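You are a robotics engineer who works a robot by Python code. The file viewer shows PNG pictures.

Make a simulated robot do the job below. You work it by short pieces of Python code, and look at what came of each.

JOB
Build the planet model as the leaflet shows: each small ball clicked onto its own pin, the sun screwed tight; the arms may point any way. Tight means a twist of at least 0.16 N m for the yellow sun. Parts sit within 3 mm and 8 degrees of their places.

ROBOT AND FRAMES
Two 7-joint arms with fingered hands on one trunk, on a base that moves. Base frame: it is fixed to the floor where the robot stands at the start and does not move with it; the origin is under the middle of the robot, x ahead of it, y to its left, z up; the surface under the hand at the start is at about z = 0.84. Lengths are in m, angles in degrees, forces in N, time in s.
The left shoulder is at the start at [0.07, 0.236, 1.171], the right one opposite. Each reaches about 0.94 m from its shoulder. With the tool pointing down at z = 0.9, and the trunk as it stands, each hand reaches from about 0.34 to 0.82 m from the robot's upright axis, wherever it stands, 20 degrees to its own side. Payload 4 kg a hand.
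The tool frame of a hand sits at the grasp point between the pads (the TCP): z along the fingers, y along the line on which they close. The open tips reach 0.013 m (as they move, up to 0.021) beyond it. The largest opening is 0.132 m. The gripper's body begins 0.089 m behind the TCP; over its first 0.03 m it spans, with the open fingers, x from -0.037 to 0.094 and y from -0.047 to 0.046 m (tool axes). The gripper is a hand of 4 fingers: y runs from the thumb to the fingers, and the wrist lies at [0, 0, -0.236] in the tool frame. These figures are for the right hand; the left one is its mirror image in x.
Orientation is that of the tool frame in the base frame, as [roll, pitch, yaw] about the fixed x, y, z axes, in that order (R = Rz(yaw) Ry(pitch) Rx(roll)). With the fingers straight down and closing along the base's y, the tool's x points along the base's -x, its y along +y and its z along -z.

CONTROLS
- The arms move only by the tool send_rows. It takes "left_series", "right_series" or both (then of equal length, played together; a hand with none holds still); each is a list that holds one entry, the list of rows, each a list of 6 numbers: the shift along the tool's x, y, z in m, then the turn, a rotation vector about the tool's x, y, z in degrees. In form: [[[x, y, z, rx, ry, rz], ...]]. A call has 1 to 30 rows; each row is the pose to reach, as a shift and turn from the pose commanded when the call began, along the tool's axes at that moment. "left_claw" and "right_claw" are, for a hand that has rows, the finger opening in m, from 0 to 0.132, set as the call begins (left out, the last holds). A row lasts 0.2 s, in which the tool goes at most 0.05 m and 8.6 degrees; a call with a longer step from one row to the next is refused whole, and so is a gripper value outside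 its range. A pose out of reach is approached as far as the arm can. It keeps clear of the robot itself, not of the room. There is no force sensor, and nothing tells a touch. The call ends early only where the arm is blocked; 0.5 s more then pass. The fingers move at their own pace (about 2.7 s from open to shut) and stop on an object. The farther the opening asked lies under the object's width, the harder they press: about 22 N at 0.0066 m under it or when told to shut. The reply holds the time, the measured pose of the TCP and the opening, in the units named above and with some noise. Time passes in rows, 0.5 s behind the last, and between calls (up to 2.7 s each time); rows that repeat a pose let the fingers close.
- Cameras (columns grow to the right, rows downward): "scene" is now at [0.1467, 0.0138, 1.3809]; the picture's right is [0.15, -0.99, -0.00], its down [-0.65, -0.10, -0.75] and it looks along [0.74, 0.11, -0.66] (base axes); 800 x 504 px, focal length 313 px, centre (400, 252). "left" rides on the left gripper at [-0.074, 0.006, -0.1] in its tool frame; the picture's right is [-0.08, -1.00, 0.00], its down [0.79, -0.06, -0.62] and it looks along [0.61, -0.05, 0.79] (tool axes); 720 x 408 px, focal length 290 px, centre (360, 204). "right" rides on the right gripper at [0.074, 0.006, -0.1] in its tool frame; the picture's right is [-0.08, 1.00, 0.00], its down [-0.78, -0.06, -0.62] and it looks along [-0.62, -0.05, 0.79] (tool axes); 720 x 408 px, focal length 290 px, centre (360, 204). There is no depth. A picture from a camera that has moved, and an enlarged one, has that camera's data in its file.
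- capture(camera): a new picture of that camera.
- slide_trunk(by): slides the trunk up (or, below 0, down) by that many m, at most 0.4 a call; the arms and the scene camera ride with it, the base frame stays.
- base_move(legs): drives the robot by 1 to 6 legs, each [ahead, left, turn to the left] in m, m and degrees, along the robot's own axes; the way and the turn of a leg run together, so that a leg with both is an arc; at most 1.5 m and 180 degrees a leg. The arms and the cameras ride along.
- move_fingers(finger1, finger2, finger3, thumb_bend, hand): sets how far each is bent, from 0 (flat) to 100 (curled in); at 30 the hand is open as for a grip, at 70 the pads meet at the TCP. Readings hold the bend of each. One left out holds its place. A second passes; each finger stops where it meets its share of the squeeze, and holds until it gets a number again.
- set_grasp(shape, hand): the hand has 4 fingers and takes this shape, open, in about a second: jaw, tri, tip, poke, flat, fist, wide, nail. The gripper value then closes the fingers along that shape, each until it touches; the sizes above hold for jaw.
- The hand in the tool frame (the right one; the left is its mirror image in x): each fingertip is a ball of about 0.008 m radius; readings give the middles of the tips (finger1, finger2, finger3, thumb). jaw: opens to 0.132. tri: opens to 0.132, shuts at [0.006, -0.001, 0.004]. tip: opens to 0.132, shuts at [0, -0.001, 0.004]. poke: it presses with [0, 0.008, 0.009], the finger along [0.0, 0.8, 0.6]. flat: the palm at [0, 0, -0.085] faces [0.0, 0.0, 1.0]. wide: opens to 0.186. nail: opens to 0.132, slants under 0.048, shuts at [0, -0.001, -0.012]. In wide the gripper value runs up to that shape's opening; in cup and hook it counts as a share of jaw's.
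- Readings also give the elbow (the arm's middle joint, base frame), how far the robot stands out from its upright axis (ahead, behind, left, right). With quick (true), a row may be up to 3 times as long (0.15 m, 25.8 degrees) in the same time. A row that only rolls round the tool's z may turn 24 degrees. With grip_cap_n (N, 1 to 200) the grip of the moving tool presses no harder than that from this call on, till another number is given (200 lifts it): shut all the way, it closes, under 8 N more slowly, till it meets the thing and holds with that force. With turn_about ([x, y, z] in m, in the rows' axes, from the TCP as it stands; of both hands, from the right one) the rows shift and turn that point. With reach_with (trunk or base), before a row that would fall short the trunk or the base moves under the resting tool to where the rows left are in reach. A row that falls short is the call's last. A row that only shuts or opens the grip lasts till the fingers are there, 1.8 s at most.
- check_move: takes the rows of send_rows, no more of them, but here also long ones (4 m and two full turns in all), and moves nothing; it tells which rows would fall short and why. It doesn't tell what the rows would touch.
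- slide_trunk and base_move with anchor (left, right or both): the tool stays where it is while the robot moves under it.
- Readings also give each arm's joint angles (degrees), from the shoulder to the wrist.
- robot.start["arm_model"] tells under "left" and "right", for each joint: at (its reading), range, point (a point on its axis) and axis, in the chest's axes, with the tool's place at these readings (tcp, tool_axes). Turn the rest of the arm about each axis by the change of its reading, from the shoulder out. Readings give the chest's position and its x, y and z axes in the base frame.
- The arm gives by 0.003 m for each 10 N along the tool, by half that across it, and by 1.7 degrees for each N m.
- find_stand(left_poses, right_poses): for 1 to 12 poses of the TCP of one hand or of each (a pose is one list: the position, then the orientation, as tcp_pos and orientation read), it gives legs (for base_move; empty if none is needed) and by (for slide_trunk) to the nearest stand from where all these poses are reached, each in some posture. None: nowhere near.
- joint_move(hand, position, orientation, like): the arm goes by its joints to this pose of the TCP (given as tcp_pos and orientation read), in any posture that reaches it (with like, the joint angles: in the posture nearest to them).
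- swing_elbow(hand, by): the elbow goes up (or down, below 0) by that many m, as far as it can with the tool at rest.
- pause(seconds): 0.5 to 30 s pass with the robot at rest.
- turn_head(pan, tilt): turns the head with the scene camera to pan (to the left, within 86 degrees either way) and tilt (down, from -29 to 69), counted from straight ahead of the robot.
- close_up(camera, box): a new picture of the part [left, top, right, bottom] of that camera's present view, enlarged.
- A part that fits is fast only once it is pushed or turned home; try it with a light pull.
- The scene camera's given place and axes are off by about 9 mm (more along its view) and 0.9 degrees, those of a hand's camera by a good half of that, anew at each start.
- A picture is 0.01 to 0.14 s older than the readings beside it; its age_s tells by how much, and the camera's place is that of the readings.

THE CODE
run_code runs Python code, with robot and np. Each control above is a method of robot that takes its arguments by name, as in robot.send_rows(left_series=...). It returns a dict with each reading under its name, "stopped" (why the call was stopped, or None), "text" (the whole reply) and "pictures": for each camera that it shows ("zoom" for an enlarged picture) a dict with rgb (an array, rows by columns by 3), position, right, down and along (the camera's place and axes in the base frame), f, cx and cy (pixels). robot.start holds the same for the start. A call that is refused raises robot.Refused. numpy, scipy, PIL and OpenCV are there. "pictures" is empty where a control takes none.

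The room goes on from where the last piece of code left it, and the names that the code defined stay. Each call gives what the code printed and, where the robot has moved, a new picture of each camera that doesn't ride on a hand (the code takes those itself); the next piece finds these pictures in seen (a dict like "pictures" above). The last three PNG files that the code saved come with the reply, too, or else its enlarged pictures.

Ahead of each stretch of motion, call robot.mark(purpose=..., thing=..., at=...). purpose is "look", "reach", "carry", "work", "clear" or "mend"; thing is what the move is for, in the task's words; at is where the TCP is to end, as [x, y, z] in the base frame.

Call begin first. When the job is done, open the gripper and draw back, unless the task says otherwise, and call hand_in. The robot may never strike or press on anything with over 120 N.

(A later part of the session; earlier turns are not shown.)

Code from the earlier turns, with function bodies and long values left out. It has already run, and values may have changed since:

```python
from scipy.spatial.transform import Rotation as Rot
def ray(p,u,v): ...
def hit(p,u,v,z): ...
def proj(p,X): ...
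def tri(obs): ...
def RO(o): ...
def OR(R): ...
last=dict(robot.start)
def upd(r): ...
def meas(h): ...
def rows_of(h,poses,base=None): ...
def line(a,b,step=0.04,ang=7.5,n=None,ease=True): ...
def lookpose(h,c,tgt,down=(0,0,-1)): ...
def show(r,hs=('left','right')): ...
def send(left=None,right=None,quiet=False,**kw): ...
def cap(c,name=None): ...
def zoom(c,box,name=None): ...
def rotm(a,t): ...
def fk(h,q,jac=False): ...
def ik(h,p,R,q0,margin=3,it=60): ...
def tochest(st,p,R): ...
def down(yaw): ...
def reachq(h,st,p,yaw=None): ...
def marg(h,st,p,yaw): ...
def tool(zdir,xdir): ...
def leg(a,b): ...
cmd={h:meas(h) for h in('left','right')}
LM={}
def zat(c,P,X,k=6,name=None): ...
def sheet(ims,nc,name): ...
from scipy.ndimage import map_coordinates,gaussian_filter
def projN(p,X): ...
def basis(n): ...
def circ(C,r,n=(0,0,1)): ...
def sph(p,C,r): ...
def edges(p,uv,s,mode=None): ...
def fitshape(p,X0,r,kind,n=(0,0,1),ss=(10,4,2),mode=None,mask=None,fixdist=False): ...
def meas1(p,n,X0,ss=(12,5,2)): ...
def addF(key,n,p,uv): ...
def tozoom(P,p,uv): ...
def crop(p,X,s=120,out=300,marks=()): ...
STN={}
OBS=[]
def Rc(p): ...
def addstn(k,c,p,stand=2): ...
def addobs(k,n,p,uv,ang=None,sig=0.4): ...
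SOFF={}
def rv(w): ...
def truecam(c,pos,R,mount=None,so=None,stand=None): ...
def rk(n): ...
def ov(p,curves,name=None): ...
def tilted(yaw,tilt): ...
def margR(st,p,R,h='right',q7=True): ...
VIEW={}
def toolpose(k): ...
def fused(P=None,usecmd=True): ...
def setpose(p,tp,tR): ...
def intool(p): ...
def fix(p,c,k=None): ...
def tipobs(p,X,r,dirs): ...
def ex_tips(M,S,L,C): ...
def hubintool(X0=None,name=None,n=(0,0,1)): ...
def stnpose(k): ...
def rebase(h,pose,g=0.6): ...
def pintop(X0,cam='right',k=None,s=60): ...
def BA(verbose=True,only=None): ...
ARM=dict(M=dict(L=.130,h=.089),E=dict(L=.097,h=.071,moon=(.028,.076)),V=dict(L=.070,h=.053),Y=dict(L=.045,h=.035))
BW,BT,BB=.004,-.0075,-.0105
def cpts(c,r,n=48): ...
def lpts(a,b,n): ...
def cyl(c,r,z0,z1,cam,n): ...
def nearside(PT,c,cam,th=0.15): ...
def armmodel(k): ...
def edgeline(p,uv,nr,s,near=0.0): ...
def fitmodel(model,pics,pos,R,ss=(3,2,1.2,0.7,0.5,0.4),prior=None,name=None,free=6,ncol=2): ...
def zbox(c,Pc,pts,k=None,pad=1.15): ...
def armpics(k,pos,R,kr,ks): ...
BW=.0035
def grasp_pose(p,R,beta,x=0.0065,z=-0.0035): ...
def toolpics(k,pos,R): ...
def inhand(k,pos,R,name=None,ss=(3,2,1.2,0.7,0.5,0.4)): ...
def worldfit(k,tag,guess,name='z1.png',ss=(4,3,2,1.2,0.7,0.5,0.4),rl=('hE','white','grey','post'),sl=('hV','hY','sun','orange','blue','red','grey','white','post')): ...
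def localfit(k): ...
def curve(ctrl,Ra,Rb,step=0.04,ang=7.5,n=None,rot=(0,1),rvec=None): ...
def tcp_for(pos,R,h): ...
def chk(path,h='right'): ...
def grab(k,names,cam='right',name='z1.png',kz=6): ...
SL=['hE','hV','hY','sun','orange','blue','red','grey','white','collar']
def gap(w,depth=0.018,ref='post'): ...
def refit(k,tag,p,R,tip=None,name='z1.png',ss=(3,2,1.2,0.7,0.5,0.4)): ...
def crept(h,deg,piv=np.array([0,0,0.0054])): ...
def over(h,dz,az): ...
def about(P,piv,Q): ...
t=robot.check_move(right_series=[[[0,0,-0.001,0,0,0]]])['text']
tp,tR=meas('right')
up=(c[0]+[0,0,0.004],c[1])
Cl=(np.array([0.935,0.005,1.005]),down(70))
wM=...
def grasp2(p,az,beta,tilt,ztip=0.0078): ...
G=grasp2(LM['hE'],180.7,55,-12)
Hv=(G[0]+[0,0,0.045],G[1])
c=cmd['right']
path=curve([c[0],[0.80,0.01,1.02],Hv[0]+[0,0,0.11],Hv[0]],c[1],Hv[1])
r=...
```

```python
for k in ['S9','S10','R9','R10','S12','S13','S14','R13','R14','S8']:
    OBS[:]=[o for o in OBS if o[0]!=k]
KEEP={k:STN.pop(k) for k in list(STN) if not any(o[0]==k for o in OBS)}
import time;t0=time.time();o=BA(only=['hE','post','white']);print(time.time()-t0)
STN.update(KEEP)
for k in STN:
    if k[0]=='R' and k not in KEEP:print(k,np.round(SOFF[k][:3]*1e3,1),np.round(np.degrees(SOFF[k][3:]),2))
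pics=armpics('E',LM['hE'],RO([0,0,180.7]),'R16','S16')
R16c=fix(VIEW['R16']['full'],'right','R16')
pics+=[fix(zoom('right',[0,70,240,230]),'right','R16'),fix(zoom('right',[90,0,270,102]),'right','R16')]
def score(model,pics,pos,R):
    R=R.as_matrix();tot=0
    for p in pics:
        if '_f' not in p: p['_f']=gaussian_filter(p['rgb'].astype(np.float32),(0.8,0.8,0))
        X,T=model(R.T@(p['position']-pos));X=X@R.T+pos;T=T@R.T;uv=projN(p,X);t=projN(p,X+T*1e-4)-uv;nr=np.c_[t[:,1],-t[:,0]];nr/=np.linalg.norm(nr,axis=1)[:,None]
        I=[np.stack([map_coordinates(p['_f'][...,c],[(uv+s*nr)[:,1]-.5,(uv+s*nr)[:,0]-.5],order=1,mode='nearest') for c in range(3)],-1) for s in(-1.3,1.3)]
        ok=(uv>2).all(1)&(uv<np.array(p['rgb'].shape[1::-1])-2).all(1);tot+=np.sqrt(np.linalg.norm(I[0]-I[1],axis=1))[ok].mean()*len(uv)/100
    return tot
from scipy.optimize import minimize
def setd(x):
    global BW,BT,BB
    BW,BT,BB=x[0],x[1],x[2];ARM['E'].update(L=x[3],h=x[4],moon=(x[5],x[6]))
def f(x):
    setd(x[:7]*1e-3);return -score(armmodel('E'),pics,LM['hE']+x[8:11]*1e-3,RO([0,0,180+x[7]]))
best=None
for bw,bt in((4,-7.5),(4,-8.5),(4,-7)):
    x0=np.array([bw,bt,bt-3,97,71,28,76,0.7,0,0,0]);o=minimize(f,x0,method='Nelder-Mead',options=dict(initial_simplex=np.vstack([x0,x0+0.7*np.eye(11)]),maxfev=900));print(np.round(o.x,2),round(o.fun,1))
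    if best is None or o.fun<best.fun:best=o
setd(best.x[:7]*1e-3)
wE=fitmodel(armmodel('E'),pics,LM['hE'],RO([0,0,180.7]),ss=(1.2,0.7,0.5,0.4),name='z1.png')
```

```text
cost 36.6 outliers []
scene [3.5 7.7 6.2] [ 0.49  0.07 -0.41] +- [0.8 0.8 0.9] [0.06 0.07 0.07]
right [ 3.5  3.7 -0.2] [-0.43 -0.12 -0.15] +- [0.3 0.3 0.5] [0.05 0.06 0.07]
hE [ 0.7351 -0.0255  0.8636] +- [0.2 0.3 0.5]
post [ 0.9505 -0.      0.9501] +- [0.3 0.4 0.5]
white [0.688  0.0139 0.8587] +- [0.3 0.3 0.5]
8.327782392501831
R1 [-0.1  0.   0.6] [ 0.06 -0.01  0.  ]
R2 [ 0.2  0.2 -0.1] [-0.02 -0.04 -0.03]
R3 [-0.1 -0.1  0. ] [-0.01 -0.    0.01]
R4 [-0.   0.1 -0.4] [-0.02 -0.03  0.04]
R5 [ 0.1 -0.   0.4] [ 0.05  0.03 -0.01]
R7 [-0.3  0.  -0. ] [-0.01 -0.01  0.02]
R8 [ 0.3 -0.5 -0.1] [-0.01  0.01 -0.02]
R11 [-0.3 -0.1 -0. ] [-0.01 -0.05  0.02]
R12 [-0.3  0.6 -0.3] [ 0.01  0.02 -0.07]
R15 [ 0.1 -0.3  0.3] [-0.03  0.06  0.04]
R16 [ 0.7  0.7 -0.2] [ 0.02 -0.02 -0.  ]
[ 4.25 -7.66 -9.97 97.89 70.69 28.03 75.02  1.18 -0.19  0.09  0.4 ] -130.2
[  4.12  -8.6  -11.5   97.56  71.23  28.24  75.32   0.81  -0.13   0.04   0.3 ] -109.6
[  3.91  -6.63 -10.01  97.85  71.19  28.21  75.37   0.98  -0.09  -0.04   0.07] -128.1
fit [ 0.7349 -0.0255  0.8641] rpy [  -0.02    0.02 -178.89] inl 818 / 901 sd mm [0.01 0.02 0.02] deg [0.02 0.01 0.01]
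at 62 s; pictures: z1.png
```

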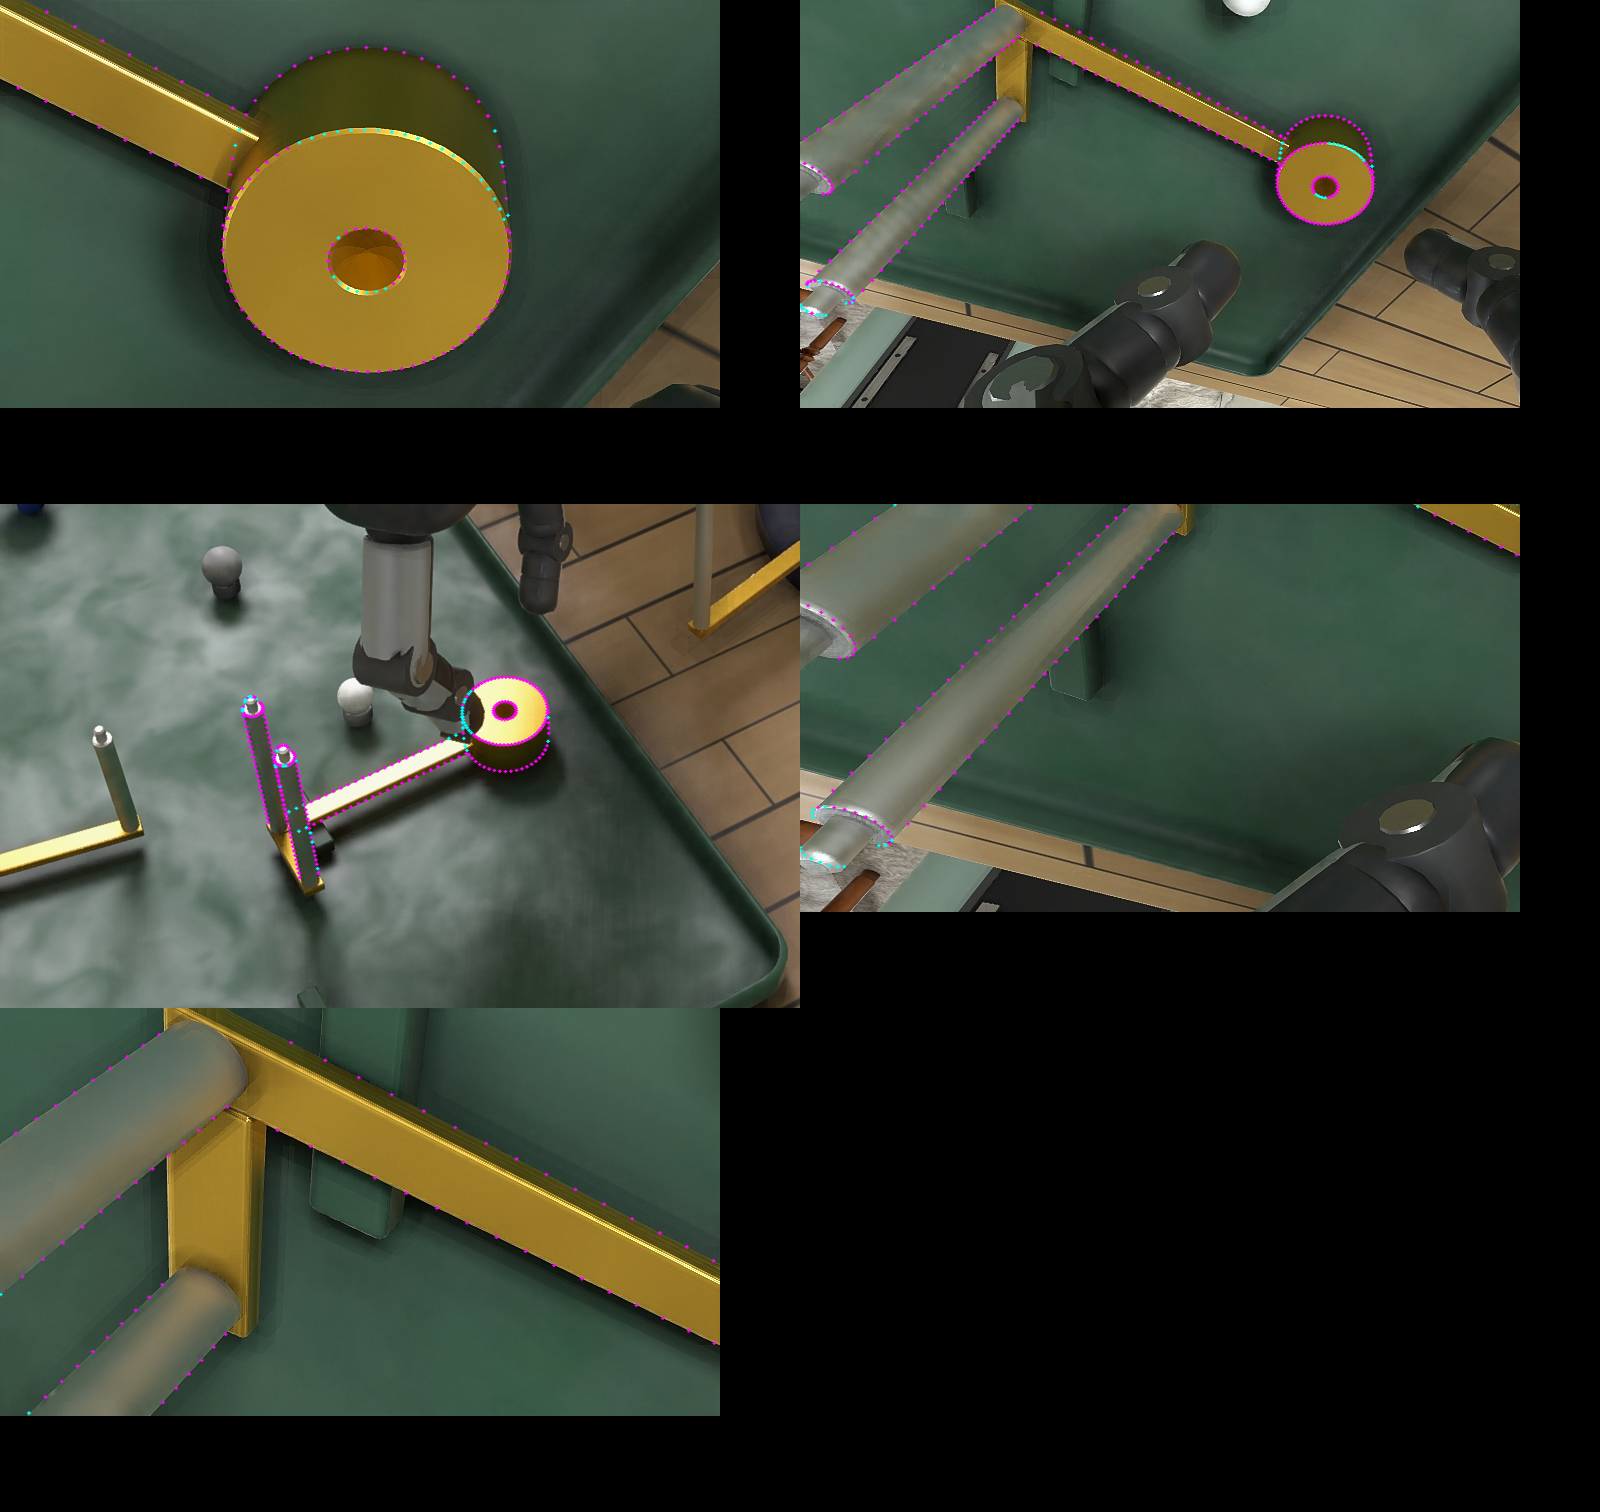

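```python
BW,BT,BB=.004,-.0072,-.0103;ARM['E'].update(L=.098,h=.071,moon=(.028,.075))
rebase('right',stnpose('R16'),0.7)
G=grasp2(LM['hE'],181.1,54,-12,ztip=0.0075)
r=send(right=line(cmd['right'],G,n=4),right_claw=0.046)
hg=(G[1].inv().apply(LM['hE']-G[0]),G[1].inv()*RO([0,0,181.1]));print(hg[0])
SL=['hV','hY','sun','orange','blue','red','grey','white','post']
w,h0,tcp=worldfit('E','17',hg,rl=('hE',),sl=SL);cap('right','r.png');
```

```text
t 62.9 stopped None
right [ 0.736  -0.0284  0.8613] [179.8, 12.1, 127.1] w 0.0461 q [105.5, 32.6, -133.8, 93.9, -65.0, 16.0, -153.9] err mm [ 1.5 -3.7  0.8] deg [ 0.  -0.2  0. ]
[-0.0016  0.     -0.0028]
R17 1 marks, cost 1.1 [ 0.1  0.6 -0.3] [-0. -0. -0.]
S17 9 marks, cost 0.3 [-0.   0.1  0. ] [-0.    0.    0.01]
fit [ 0.7352 -0.0256  0.8639] rpy [   0.25    0.11 -178.91] inl 564 / 635 sd mm [0.02 0.02 0.02] deg [0.05 0.02 0.03]
 in hand: top mm [ 0.62  0.65 -3.21] axis tilt deg [11.75 -0.31] bar -54.6 | world tilt [-0.11  0.25]
at 63 s; pictures: scene, z1.png, r.png
```

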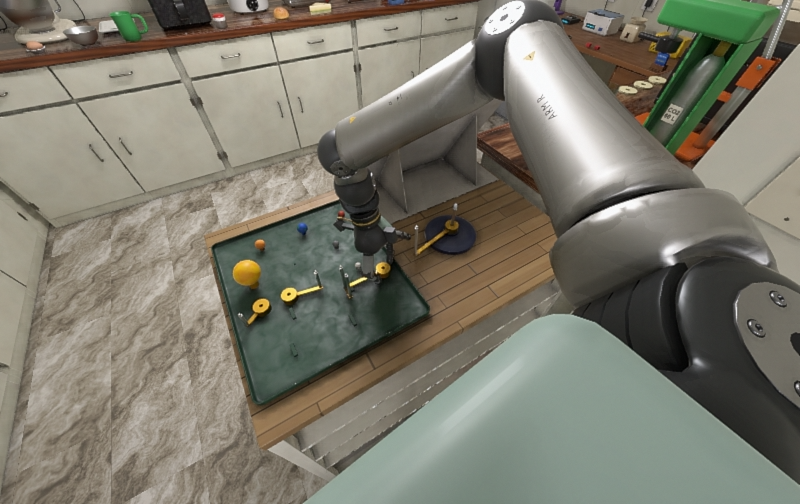

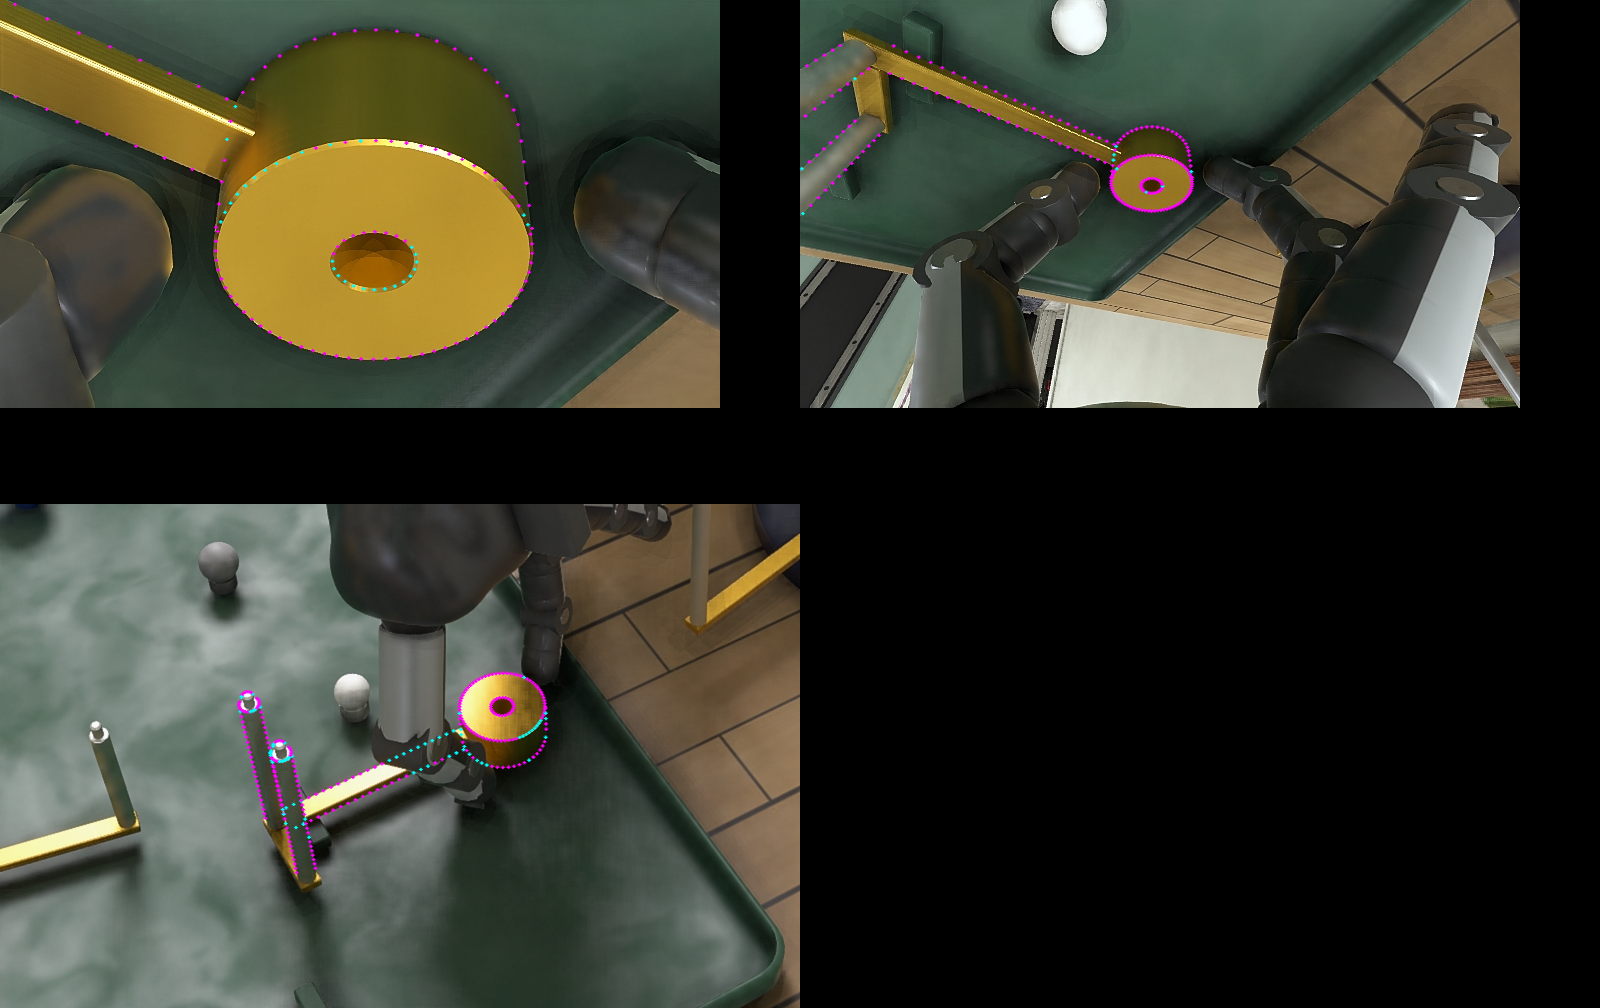

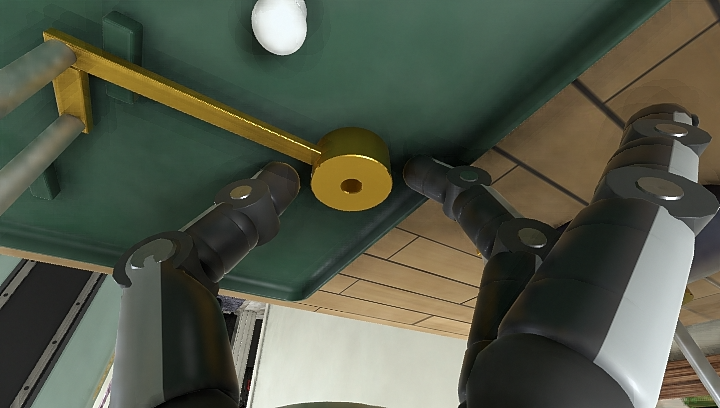

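```python
c=cmd['right'];G2=(c[0]+c[1].apply([0.0024,0.0005,0]),c[1])
send(right=[G2],quiet=True)
r=send(right=[G2],right_claw=0.0);print(r['right_fingertips'],r['right_bend'])
w,h0,tcp=worldfit('E','18',(np.array([-0.0016,0,-0.003]),h0[1]),rl=(),sl=SL,name=None);t_a=last['t']
rebase('right',tcp,0.7)
robot.mark(purpose='carry',thing='twin-pin arm',at=[0.95,0.0,0.894])
c=cmd['right'];r=send(right=line(c,(c[0]+[0,0.003,0.06],tilted(126,-8)),n=3));print(r['right_fingertips'],r['right_bend'])
w,h1,tcp=worldfit('E','19',crept(h0,-4),rl=('white',),sl=SL,ss=(6,4,3,2,1.2,0.7,0.5,0.4));print(last['t']-t_a)
```

```text
t 65.2 stopped None
right [ 0.7325 -0.0252  0.8608] [-180.0, 12.1, 127.2] w 0.0309 q [105.3, 32.3, -133.8, 93.2, -64.9, 16.4, -154.2] err mm [-1.  -2.6  0.8] deg [-0.1 -0.1  0.1]
[[0.0225, 0.0923, -0.0043], [0.0005, 0.0208, 0.0031], [-0.0232, 0.0919, -0.0039], [0.0002, -0.0238, 0.003]] [12.0, 63.0, 12.0, 61.0]
R18 0 marks, cost 0.0 [0. 0. 0.] [0. 0. 0.]
S18 9 marks, cost 0.1 [ 0. -0.  0.] [-0.    0.01  0.  ]
fit [ 0.7339 -0.0266  0.8634] rpy [ -0.35  -0.3  179.  ] inl 418 / 573 sd mm [0.02 0.03 0.03] deg [0.05 0.02 0.03]
 in hand: top mm [-2.66  0.03 -2.9 ] axis tilt deg [12.44  0.01] bar -52.4 | world tilt [ 0.3  -0.36]
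t 66.3 stopped None
right [ 0.7346 -0.0217  0.92  ] [-179.9, 8.2, 126.0] w 0.0305 q [112.8, 37.4, -131.3, 99.6, -68.0, 17.1, -152.7] err mm [ 1.7 -0.4  0. ] deg [-0.2 -0.  -0. ]
[[0.0226, 0.0777, 0.0042], [0.0005, 0.0208, 0.0031], [-0.0224, 0.0765, 0.0043], [0.0003, -0.0232, 0.003]] [27.0, 62.0, 27.0, 61.0]
R19 0 marks, cost 0.0 [0. 0. 0.] [0. 0. 0.]
S19 8 marks, cost 0.1 [-0.  -0.1  0. ] [0. 0. 0.]
fit [ 0.735  -0.0226  0.9228] rpy [  2.74   2.47 178.16] inl 418 / 568 sd mm [0.02 0.02 0.03] deg [0.05 0.02 0.03]
 in hand: top mm [-1.65  0.48 -2.96] axis tilt deg [4.54 0.35] bar -52.1 | world tilt [-2.38  2.81]
1.0999999999999943
at 66 s; pictures: scene, z1.png
```

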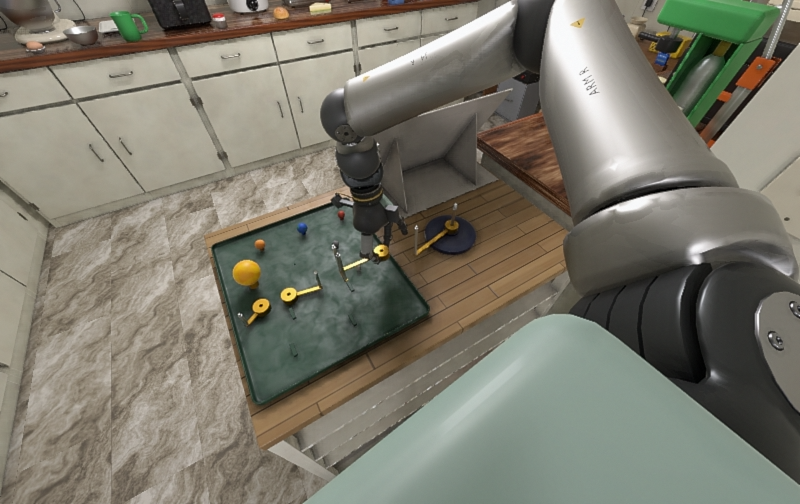

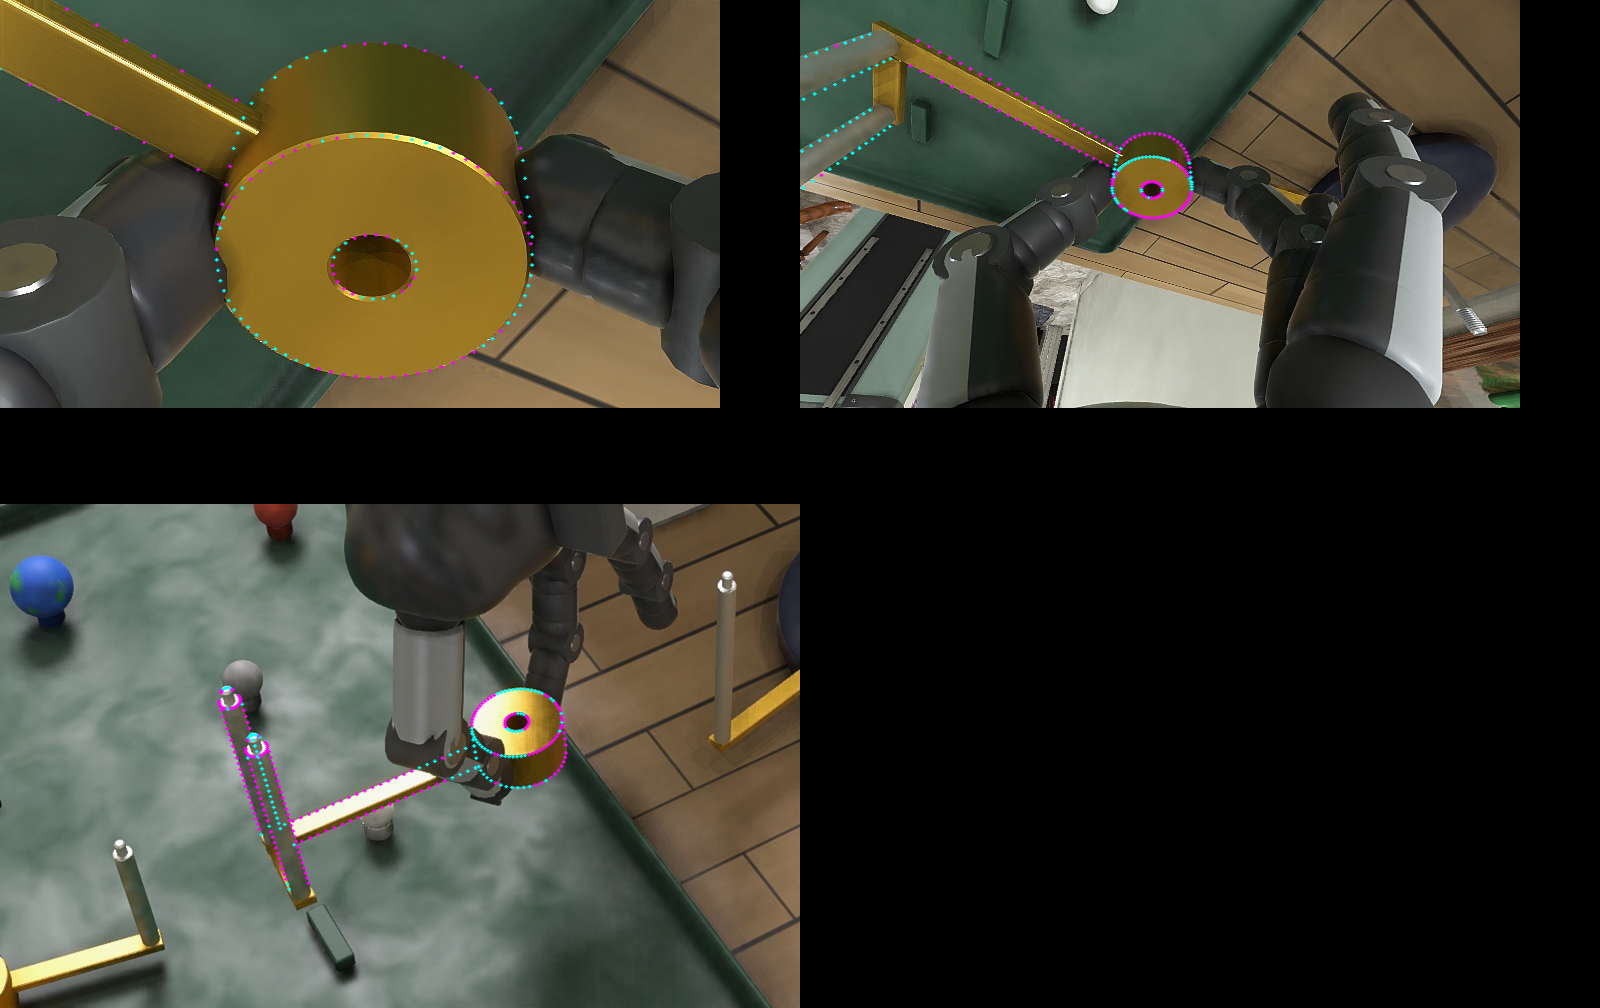

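```python
rebase('right',tcp,0.7);t_a=last['t']
def crept(h,deg,piv=np.array([0,0,0.0035])):
    Q=Rot.from_euler('y',deg,degrees=True);return piv+Q.apply(h[0]-piv),Q*h[1]
hp=crept(h1,-17)
Hv=over(hp,0.010,138);print(Hv[0],OR(Hv[1]))
c=cmd['right'];path=curve([c[0],c[0]+[0.02,0.04,0.10],Hv[0]+[-0.08,0.03,0.03],Hv[0]],c[1],Hv[1],n=8)
print(np.round([np.linalg.norm(b[0]-a[0]) for a,b in zip([c]+path,path)],3),np.round([np.degrees((a[1].inv()*b[1]).magnitude()) for a,b in zip([c]+path,path)],1))
for p,R in path:print(p,p+R.apply([-.023,.077,.004]))
ok=chk(path);chk(line(c,over(crept(h1,-30),-0.003,138),n=2))
```

```text
[0.9501 0.0004 0.9749] [-179.6444  -12.4586   85.8619]
[0.013 0.037 0.041 0.041 0.041 0.041 0.037 0.013] [2.2 6.2 7.  7.  7.  7.  6.2 2.2]
[ 0.7366 -0.017   0.9314] [0.8134 0.0069 0.9307]
[ 0.752  -0.0036  0.9618] [0.8307 0.0128 0.9609]
[0.7827 0.009  0.9861] [0.8628 0.0168 0.9845]
[0.8221 0.0158 0.9964] [0.9025 0.0151 0.9937]
[0.8634 0.0168 0.9961] [0.9432 0.0076 0.9918]
[0.904  0.0126 0.9891] [ 0.9823 -0.0049  0.9828]
[0.9384 0.0044 0.9791] [ 1.0146 -0.0202  0.9706]
[0.9501 0.0004 0.9749] [ 1.0253 -0.0266  0.9656]
8 rows: every row is in reach
2 rows: every row is in reach
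at 66 s; pictures: scene
```

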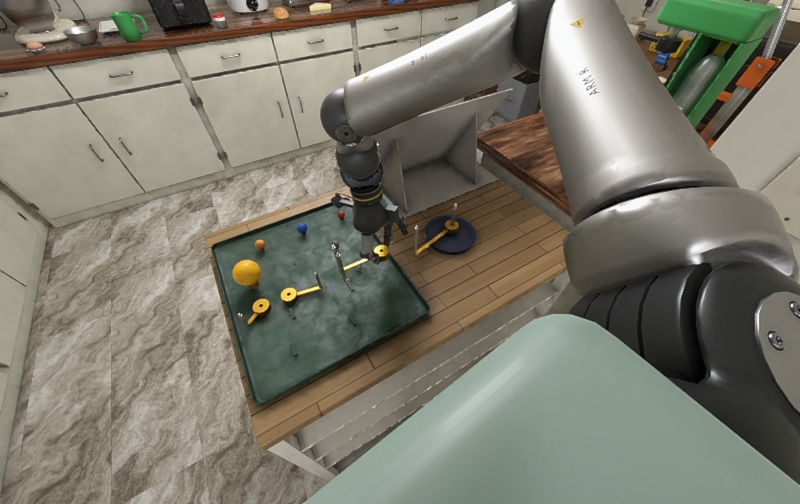

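```python
r=send(right=path);print(r['right_fingertips'],r['right_bend'],last['t']-t_a)
LM['hMp']=wM[0]+[0.0005,-0.0004,0.0003]
SL=['hV','hY','sun','orange','blue','red','grey','white']
w,h2,tcp=worldfit('E','20',crept(h1,-17),rl=('white','grey','hV','hY','collar'),sl=SL,ss=(8,6,4,3,2,1.2,0.7,0.5,0.4));gap(w)
pz=fix(zat('scene',fix(VIEW['S20']['full'],'scene','S20'),LM['post']+[-0.03,0.02,0.03],6,'z2.png'),'scene','S20');cap('right','r.png');
```

```text
t 68.5 stopped None
right [0.9508 0.0021 0.9756] [-179.7, -12.7, 85.9] w 0.0305 q [128.7, 75.9, -133.7, 102.0, -71.6, 0.4, -145.9] err mm [0.7 1.7 0.7] deg [ 0.2 -0.1  0. ]
[[0.0233, 0.0777, 0.0036], [0.0005, 0.0208, 0.0031], [-0.0224, 0.0765, 0.0043], [0.0003, -0.0232, 0.003]] [27.0, 62.0, 27.0, 61.0] 2.200000000000003
R20 2 marks, cost 3.4 [ 0.3 -1.5 -0. ] [-0.04 -0.04  0.03]
S20 8 marks, cost 0.4 [ 0.  -0.1  0. ] [ 0.01  0.01 -0.01]
fit [ 0.9513 -0.0003  0.9782] rpy [-11.85  -9.22 138.68] inl 520 / 629 sd mm [0.02 0.02 0.03] deg [0.05 0.03 0.02]
 in hand: top mm [-1.26  0.12 -2.81] axis tilt deg [2.29 0.17] bar -51.8 | world tilt [ -1.02 -14.77]
bottom minus post tip mm [ 1.11  4.41 10.75]
at 68 s; pictures: scene, z1.png, z2.png, r.png
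```

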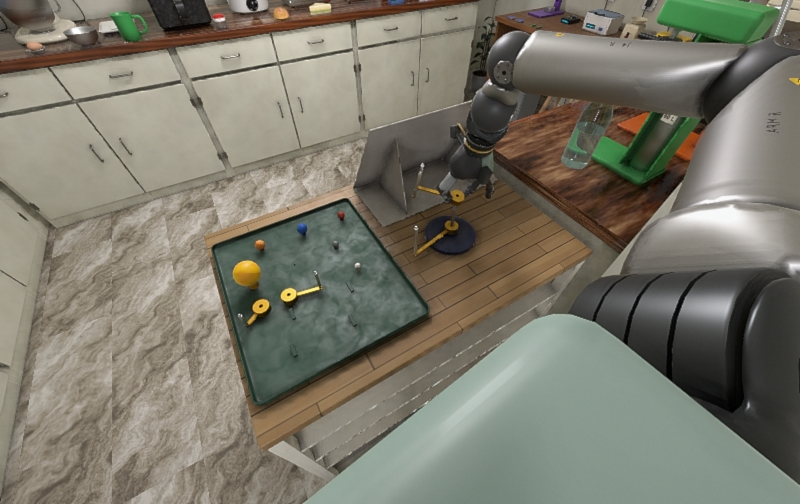

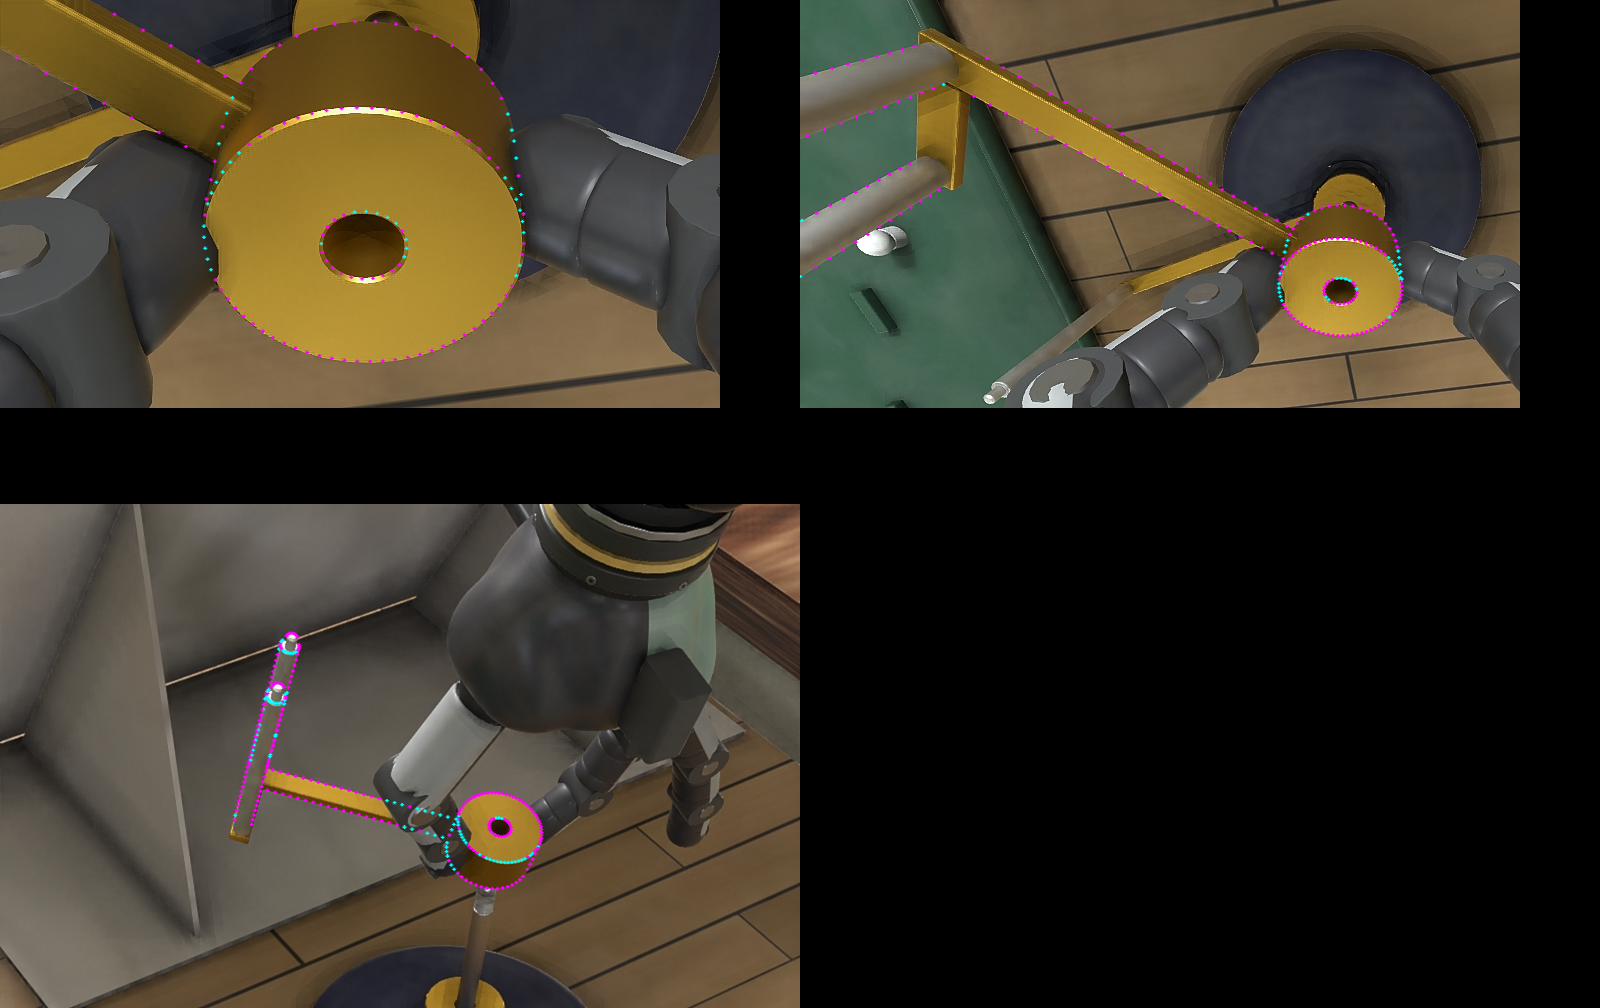

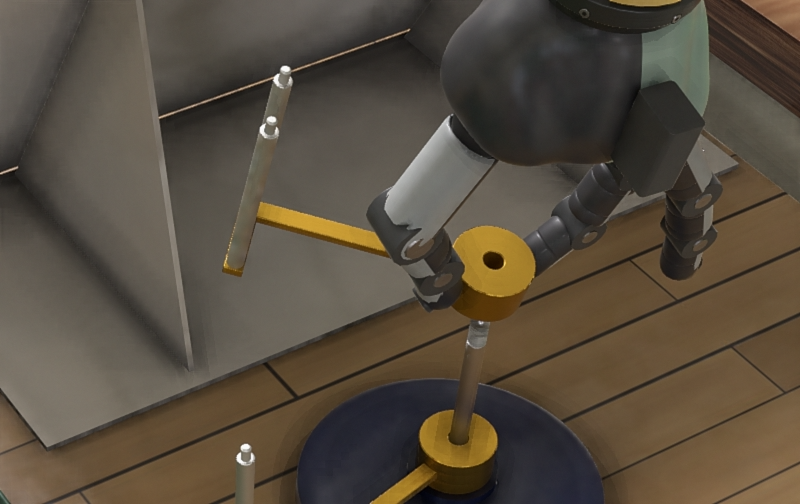

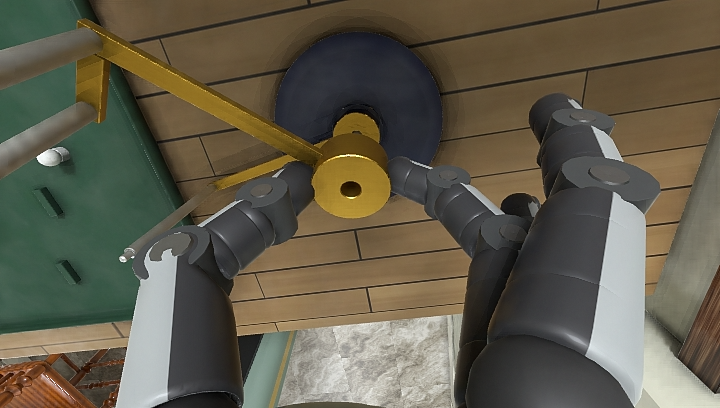

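```python
print('cmd vs seen',(tcp[0]-cmd['right'][0])*1e3,(tcp[1]*cmd['right'][1].inv()).as_rotvec(degrees=True))
rebase('right',tcp,0.8)
A1=over(crept(h2,-1.5),0.0045,138);A2=over(crept(h2,-2),0.001,138);A3=over(crept(h2,-2.5),-0.003,138)
path=line(cmd['right'],A1,n=2)+[A2,A3]
if chk(path):
    r=send(right=path)
    w,h3,tcp=worldfit('E','21',crept(h2,-3),rl=('white','grey','hV','hY','collar'),sl=SL,ss=(6,4,3,2,1.2,0.7,0.5,0.4));gap(w)
    pz=fix(zat('scene',fix(VIEW['S21']['full'],'scene','S21'),LM['post']+[-0.03,0.02,0.0],6,'z2.png'),'scene','S21')
```

```text
cmd vs seen [1.2704 1.2108 0.8212] [ 0.2089 -0.1658  0.0163]
4 rows: every row is in reach
t 70.4 stopped None
right [ 0.9503 -0.0002  0.9616] [-179.6, 0.0, 86.2] w 0.0301 q [121.8, 64.4, -134.1, 89.0, -74.9, 13.7, -148.8] err mm [-0.2 -1.2 -0.6] deg [-0.2  0.2  0. ]
R21 1 marks, cost 1.1 [ 0.1 -0.7  0.1] [-0.03 -0.01 -0.  ]
S21 8 marks, cost 0.4 [-0.  -0.1  0.1] [ 0.01  0.01 -0.  ]
fit [ 0.95   -0.0011  0.9643] rpy [ -1.79  -1.39 137.68] inl 524 / 601 sd mm [0.02 0.02 0.02] deg [0.05 0.04 0.02]
 in hand: top mm [-1.04  0.25 -3.05] axis tilt deg [2.27 0.4 ] bar -51.5 | world tilt [-0.18 -2.26]
bottom minus post tip mm [-0.45 -0.37 -3.76]
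at 70 s; pictures: scene, z1.png, z2.png
```

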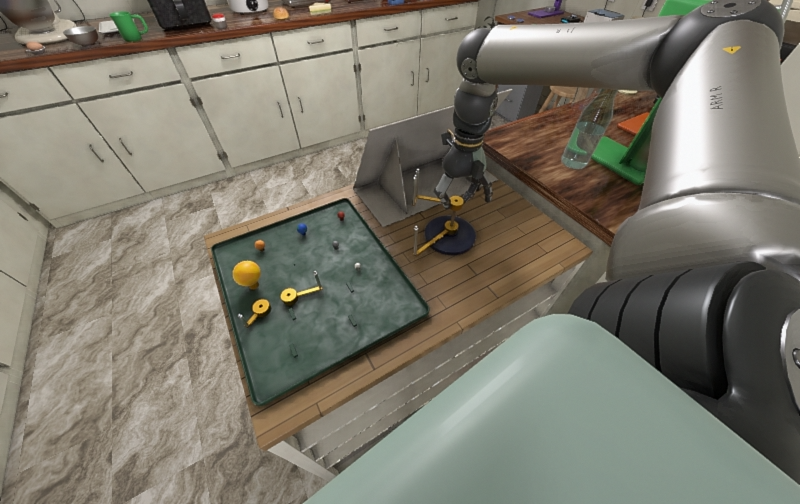

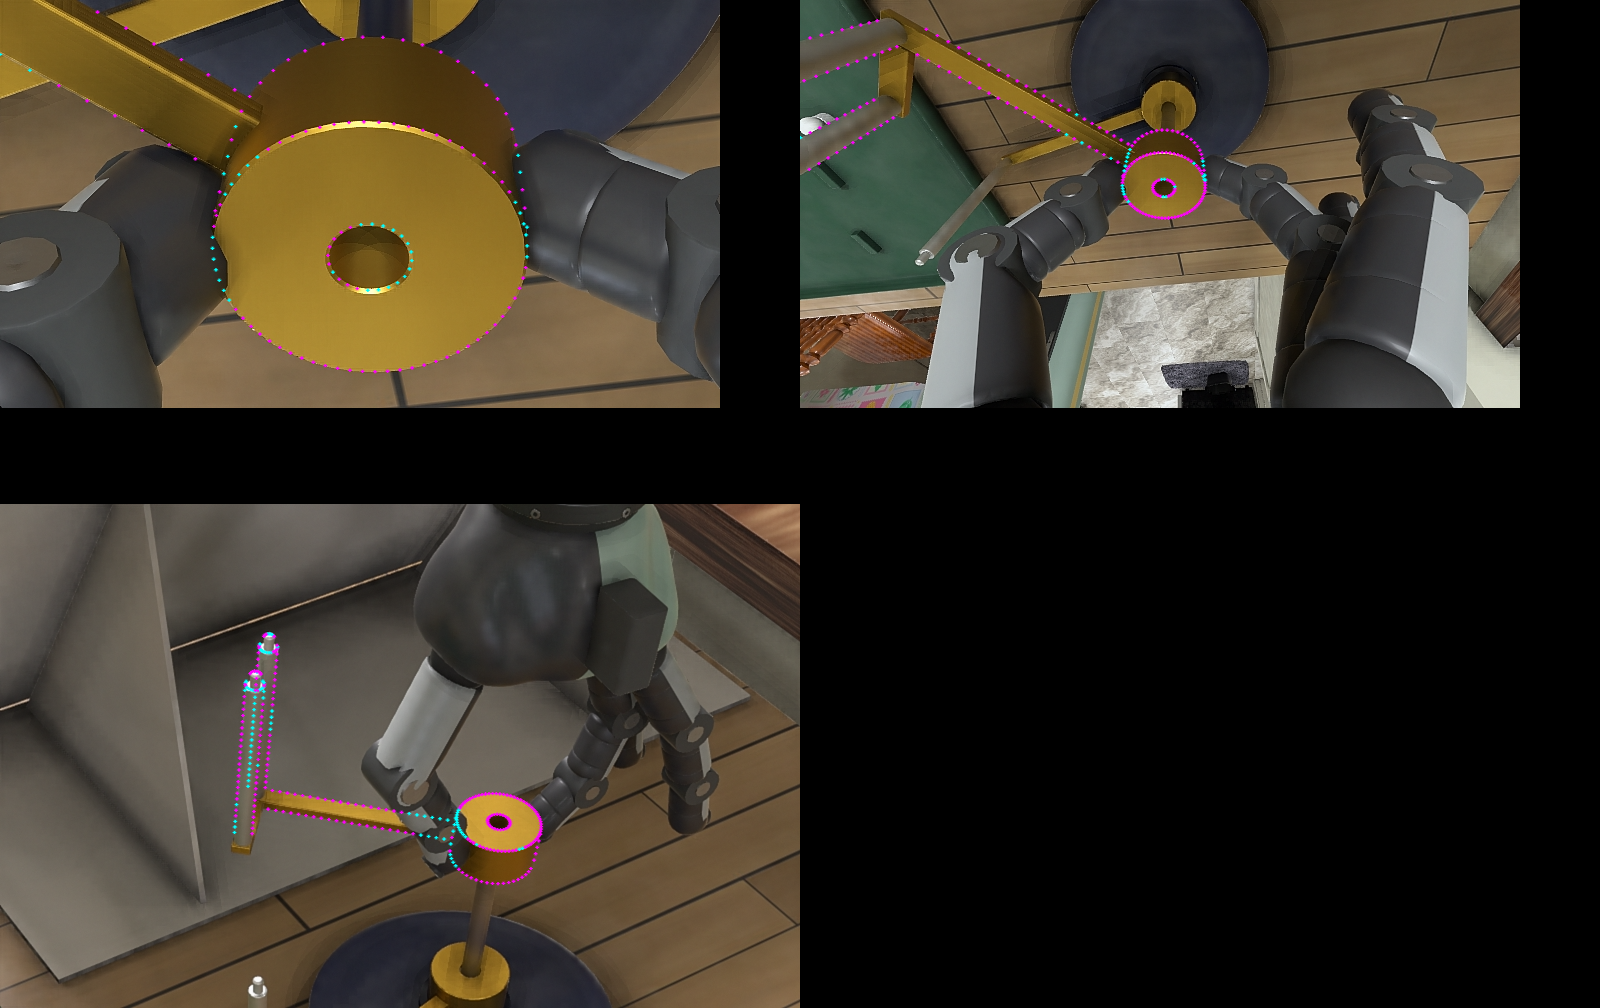

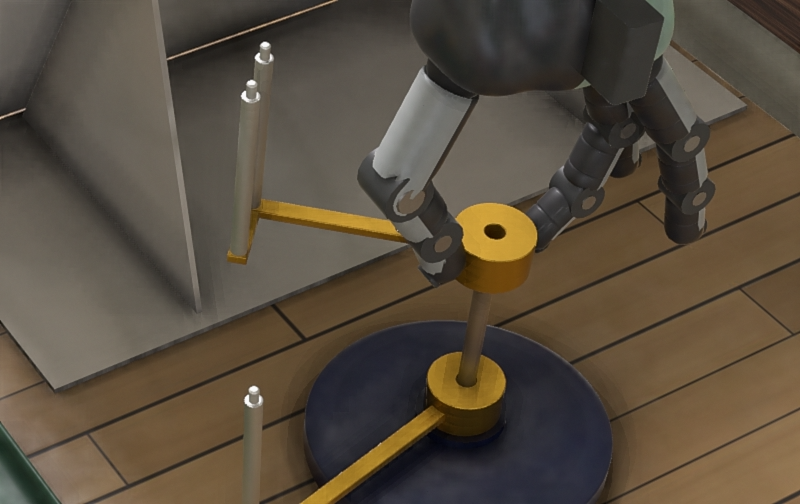

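```python
rebase('right',tcp,0.7)
Dn=tcp_for(np.r_[LM['post'][:2]+[-0.0003,-0.0002],0.8805+0.018],RO([0,0,138]),h3)
mid=(np.r_[Dn[0][:2],cmd['right'][0][2]-0.006],Dn[1])
path=[mid]+line(mid,Dn,n=6)
if chk(path):
    r=send(right=path)
    w,h4,tcp=worldfit('E','22',h3,rl=('white','grey','hV','hY'),sl=SL+['post']);print(w[0]-LM['collar'])
```

```text
7 rows: every row is in reach
t 72.7 stopped None
right [0.951  0.0013 0.896 ] [-179.2, 2.0, 86.6] w 0.0301 q [111.4, 62.1, -132.8, 84.3, -68.6, 13.6, -149.9] err mm [1.  0.6 0.6] deg [0.3 0.4 0.1]
R22 0 marks, cost 0.0 [0. 0. 0.] [0. 0. 0.]
S22 9 marks, cost 0.2 [-0.  -0.   0.1] [0. 0. 0.]
fit [0.9506 0.001  0.8992] rpy [  2.54   1.12 137.56] inl 389 / 548 sd mm [0.02 0.03 0.03] deg [0.06 0.04 0.03]
 in hand: top mm [-0.96  0.31 -2.91] axis tilt deg [-0.66  0.01] bar -50.9 | world tilt [0.89 2.62]
[0.     0.001  0.0372]
at 73 s; pictures: scene, z1.png
```

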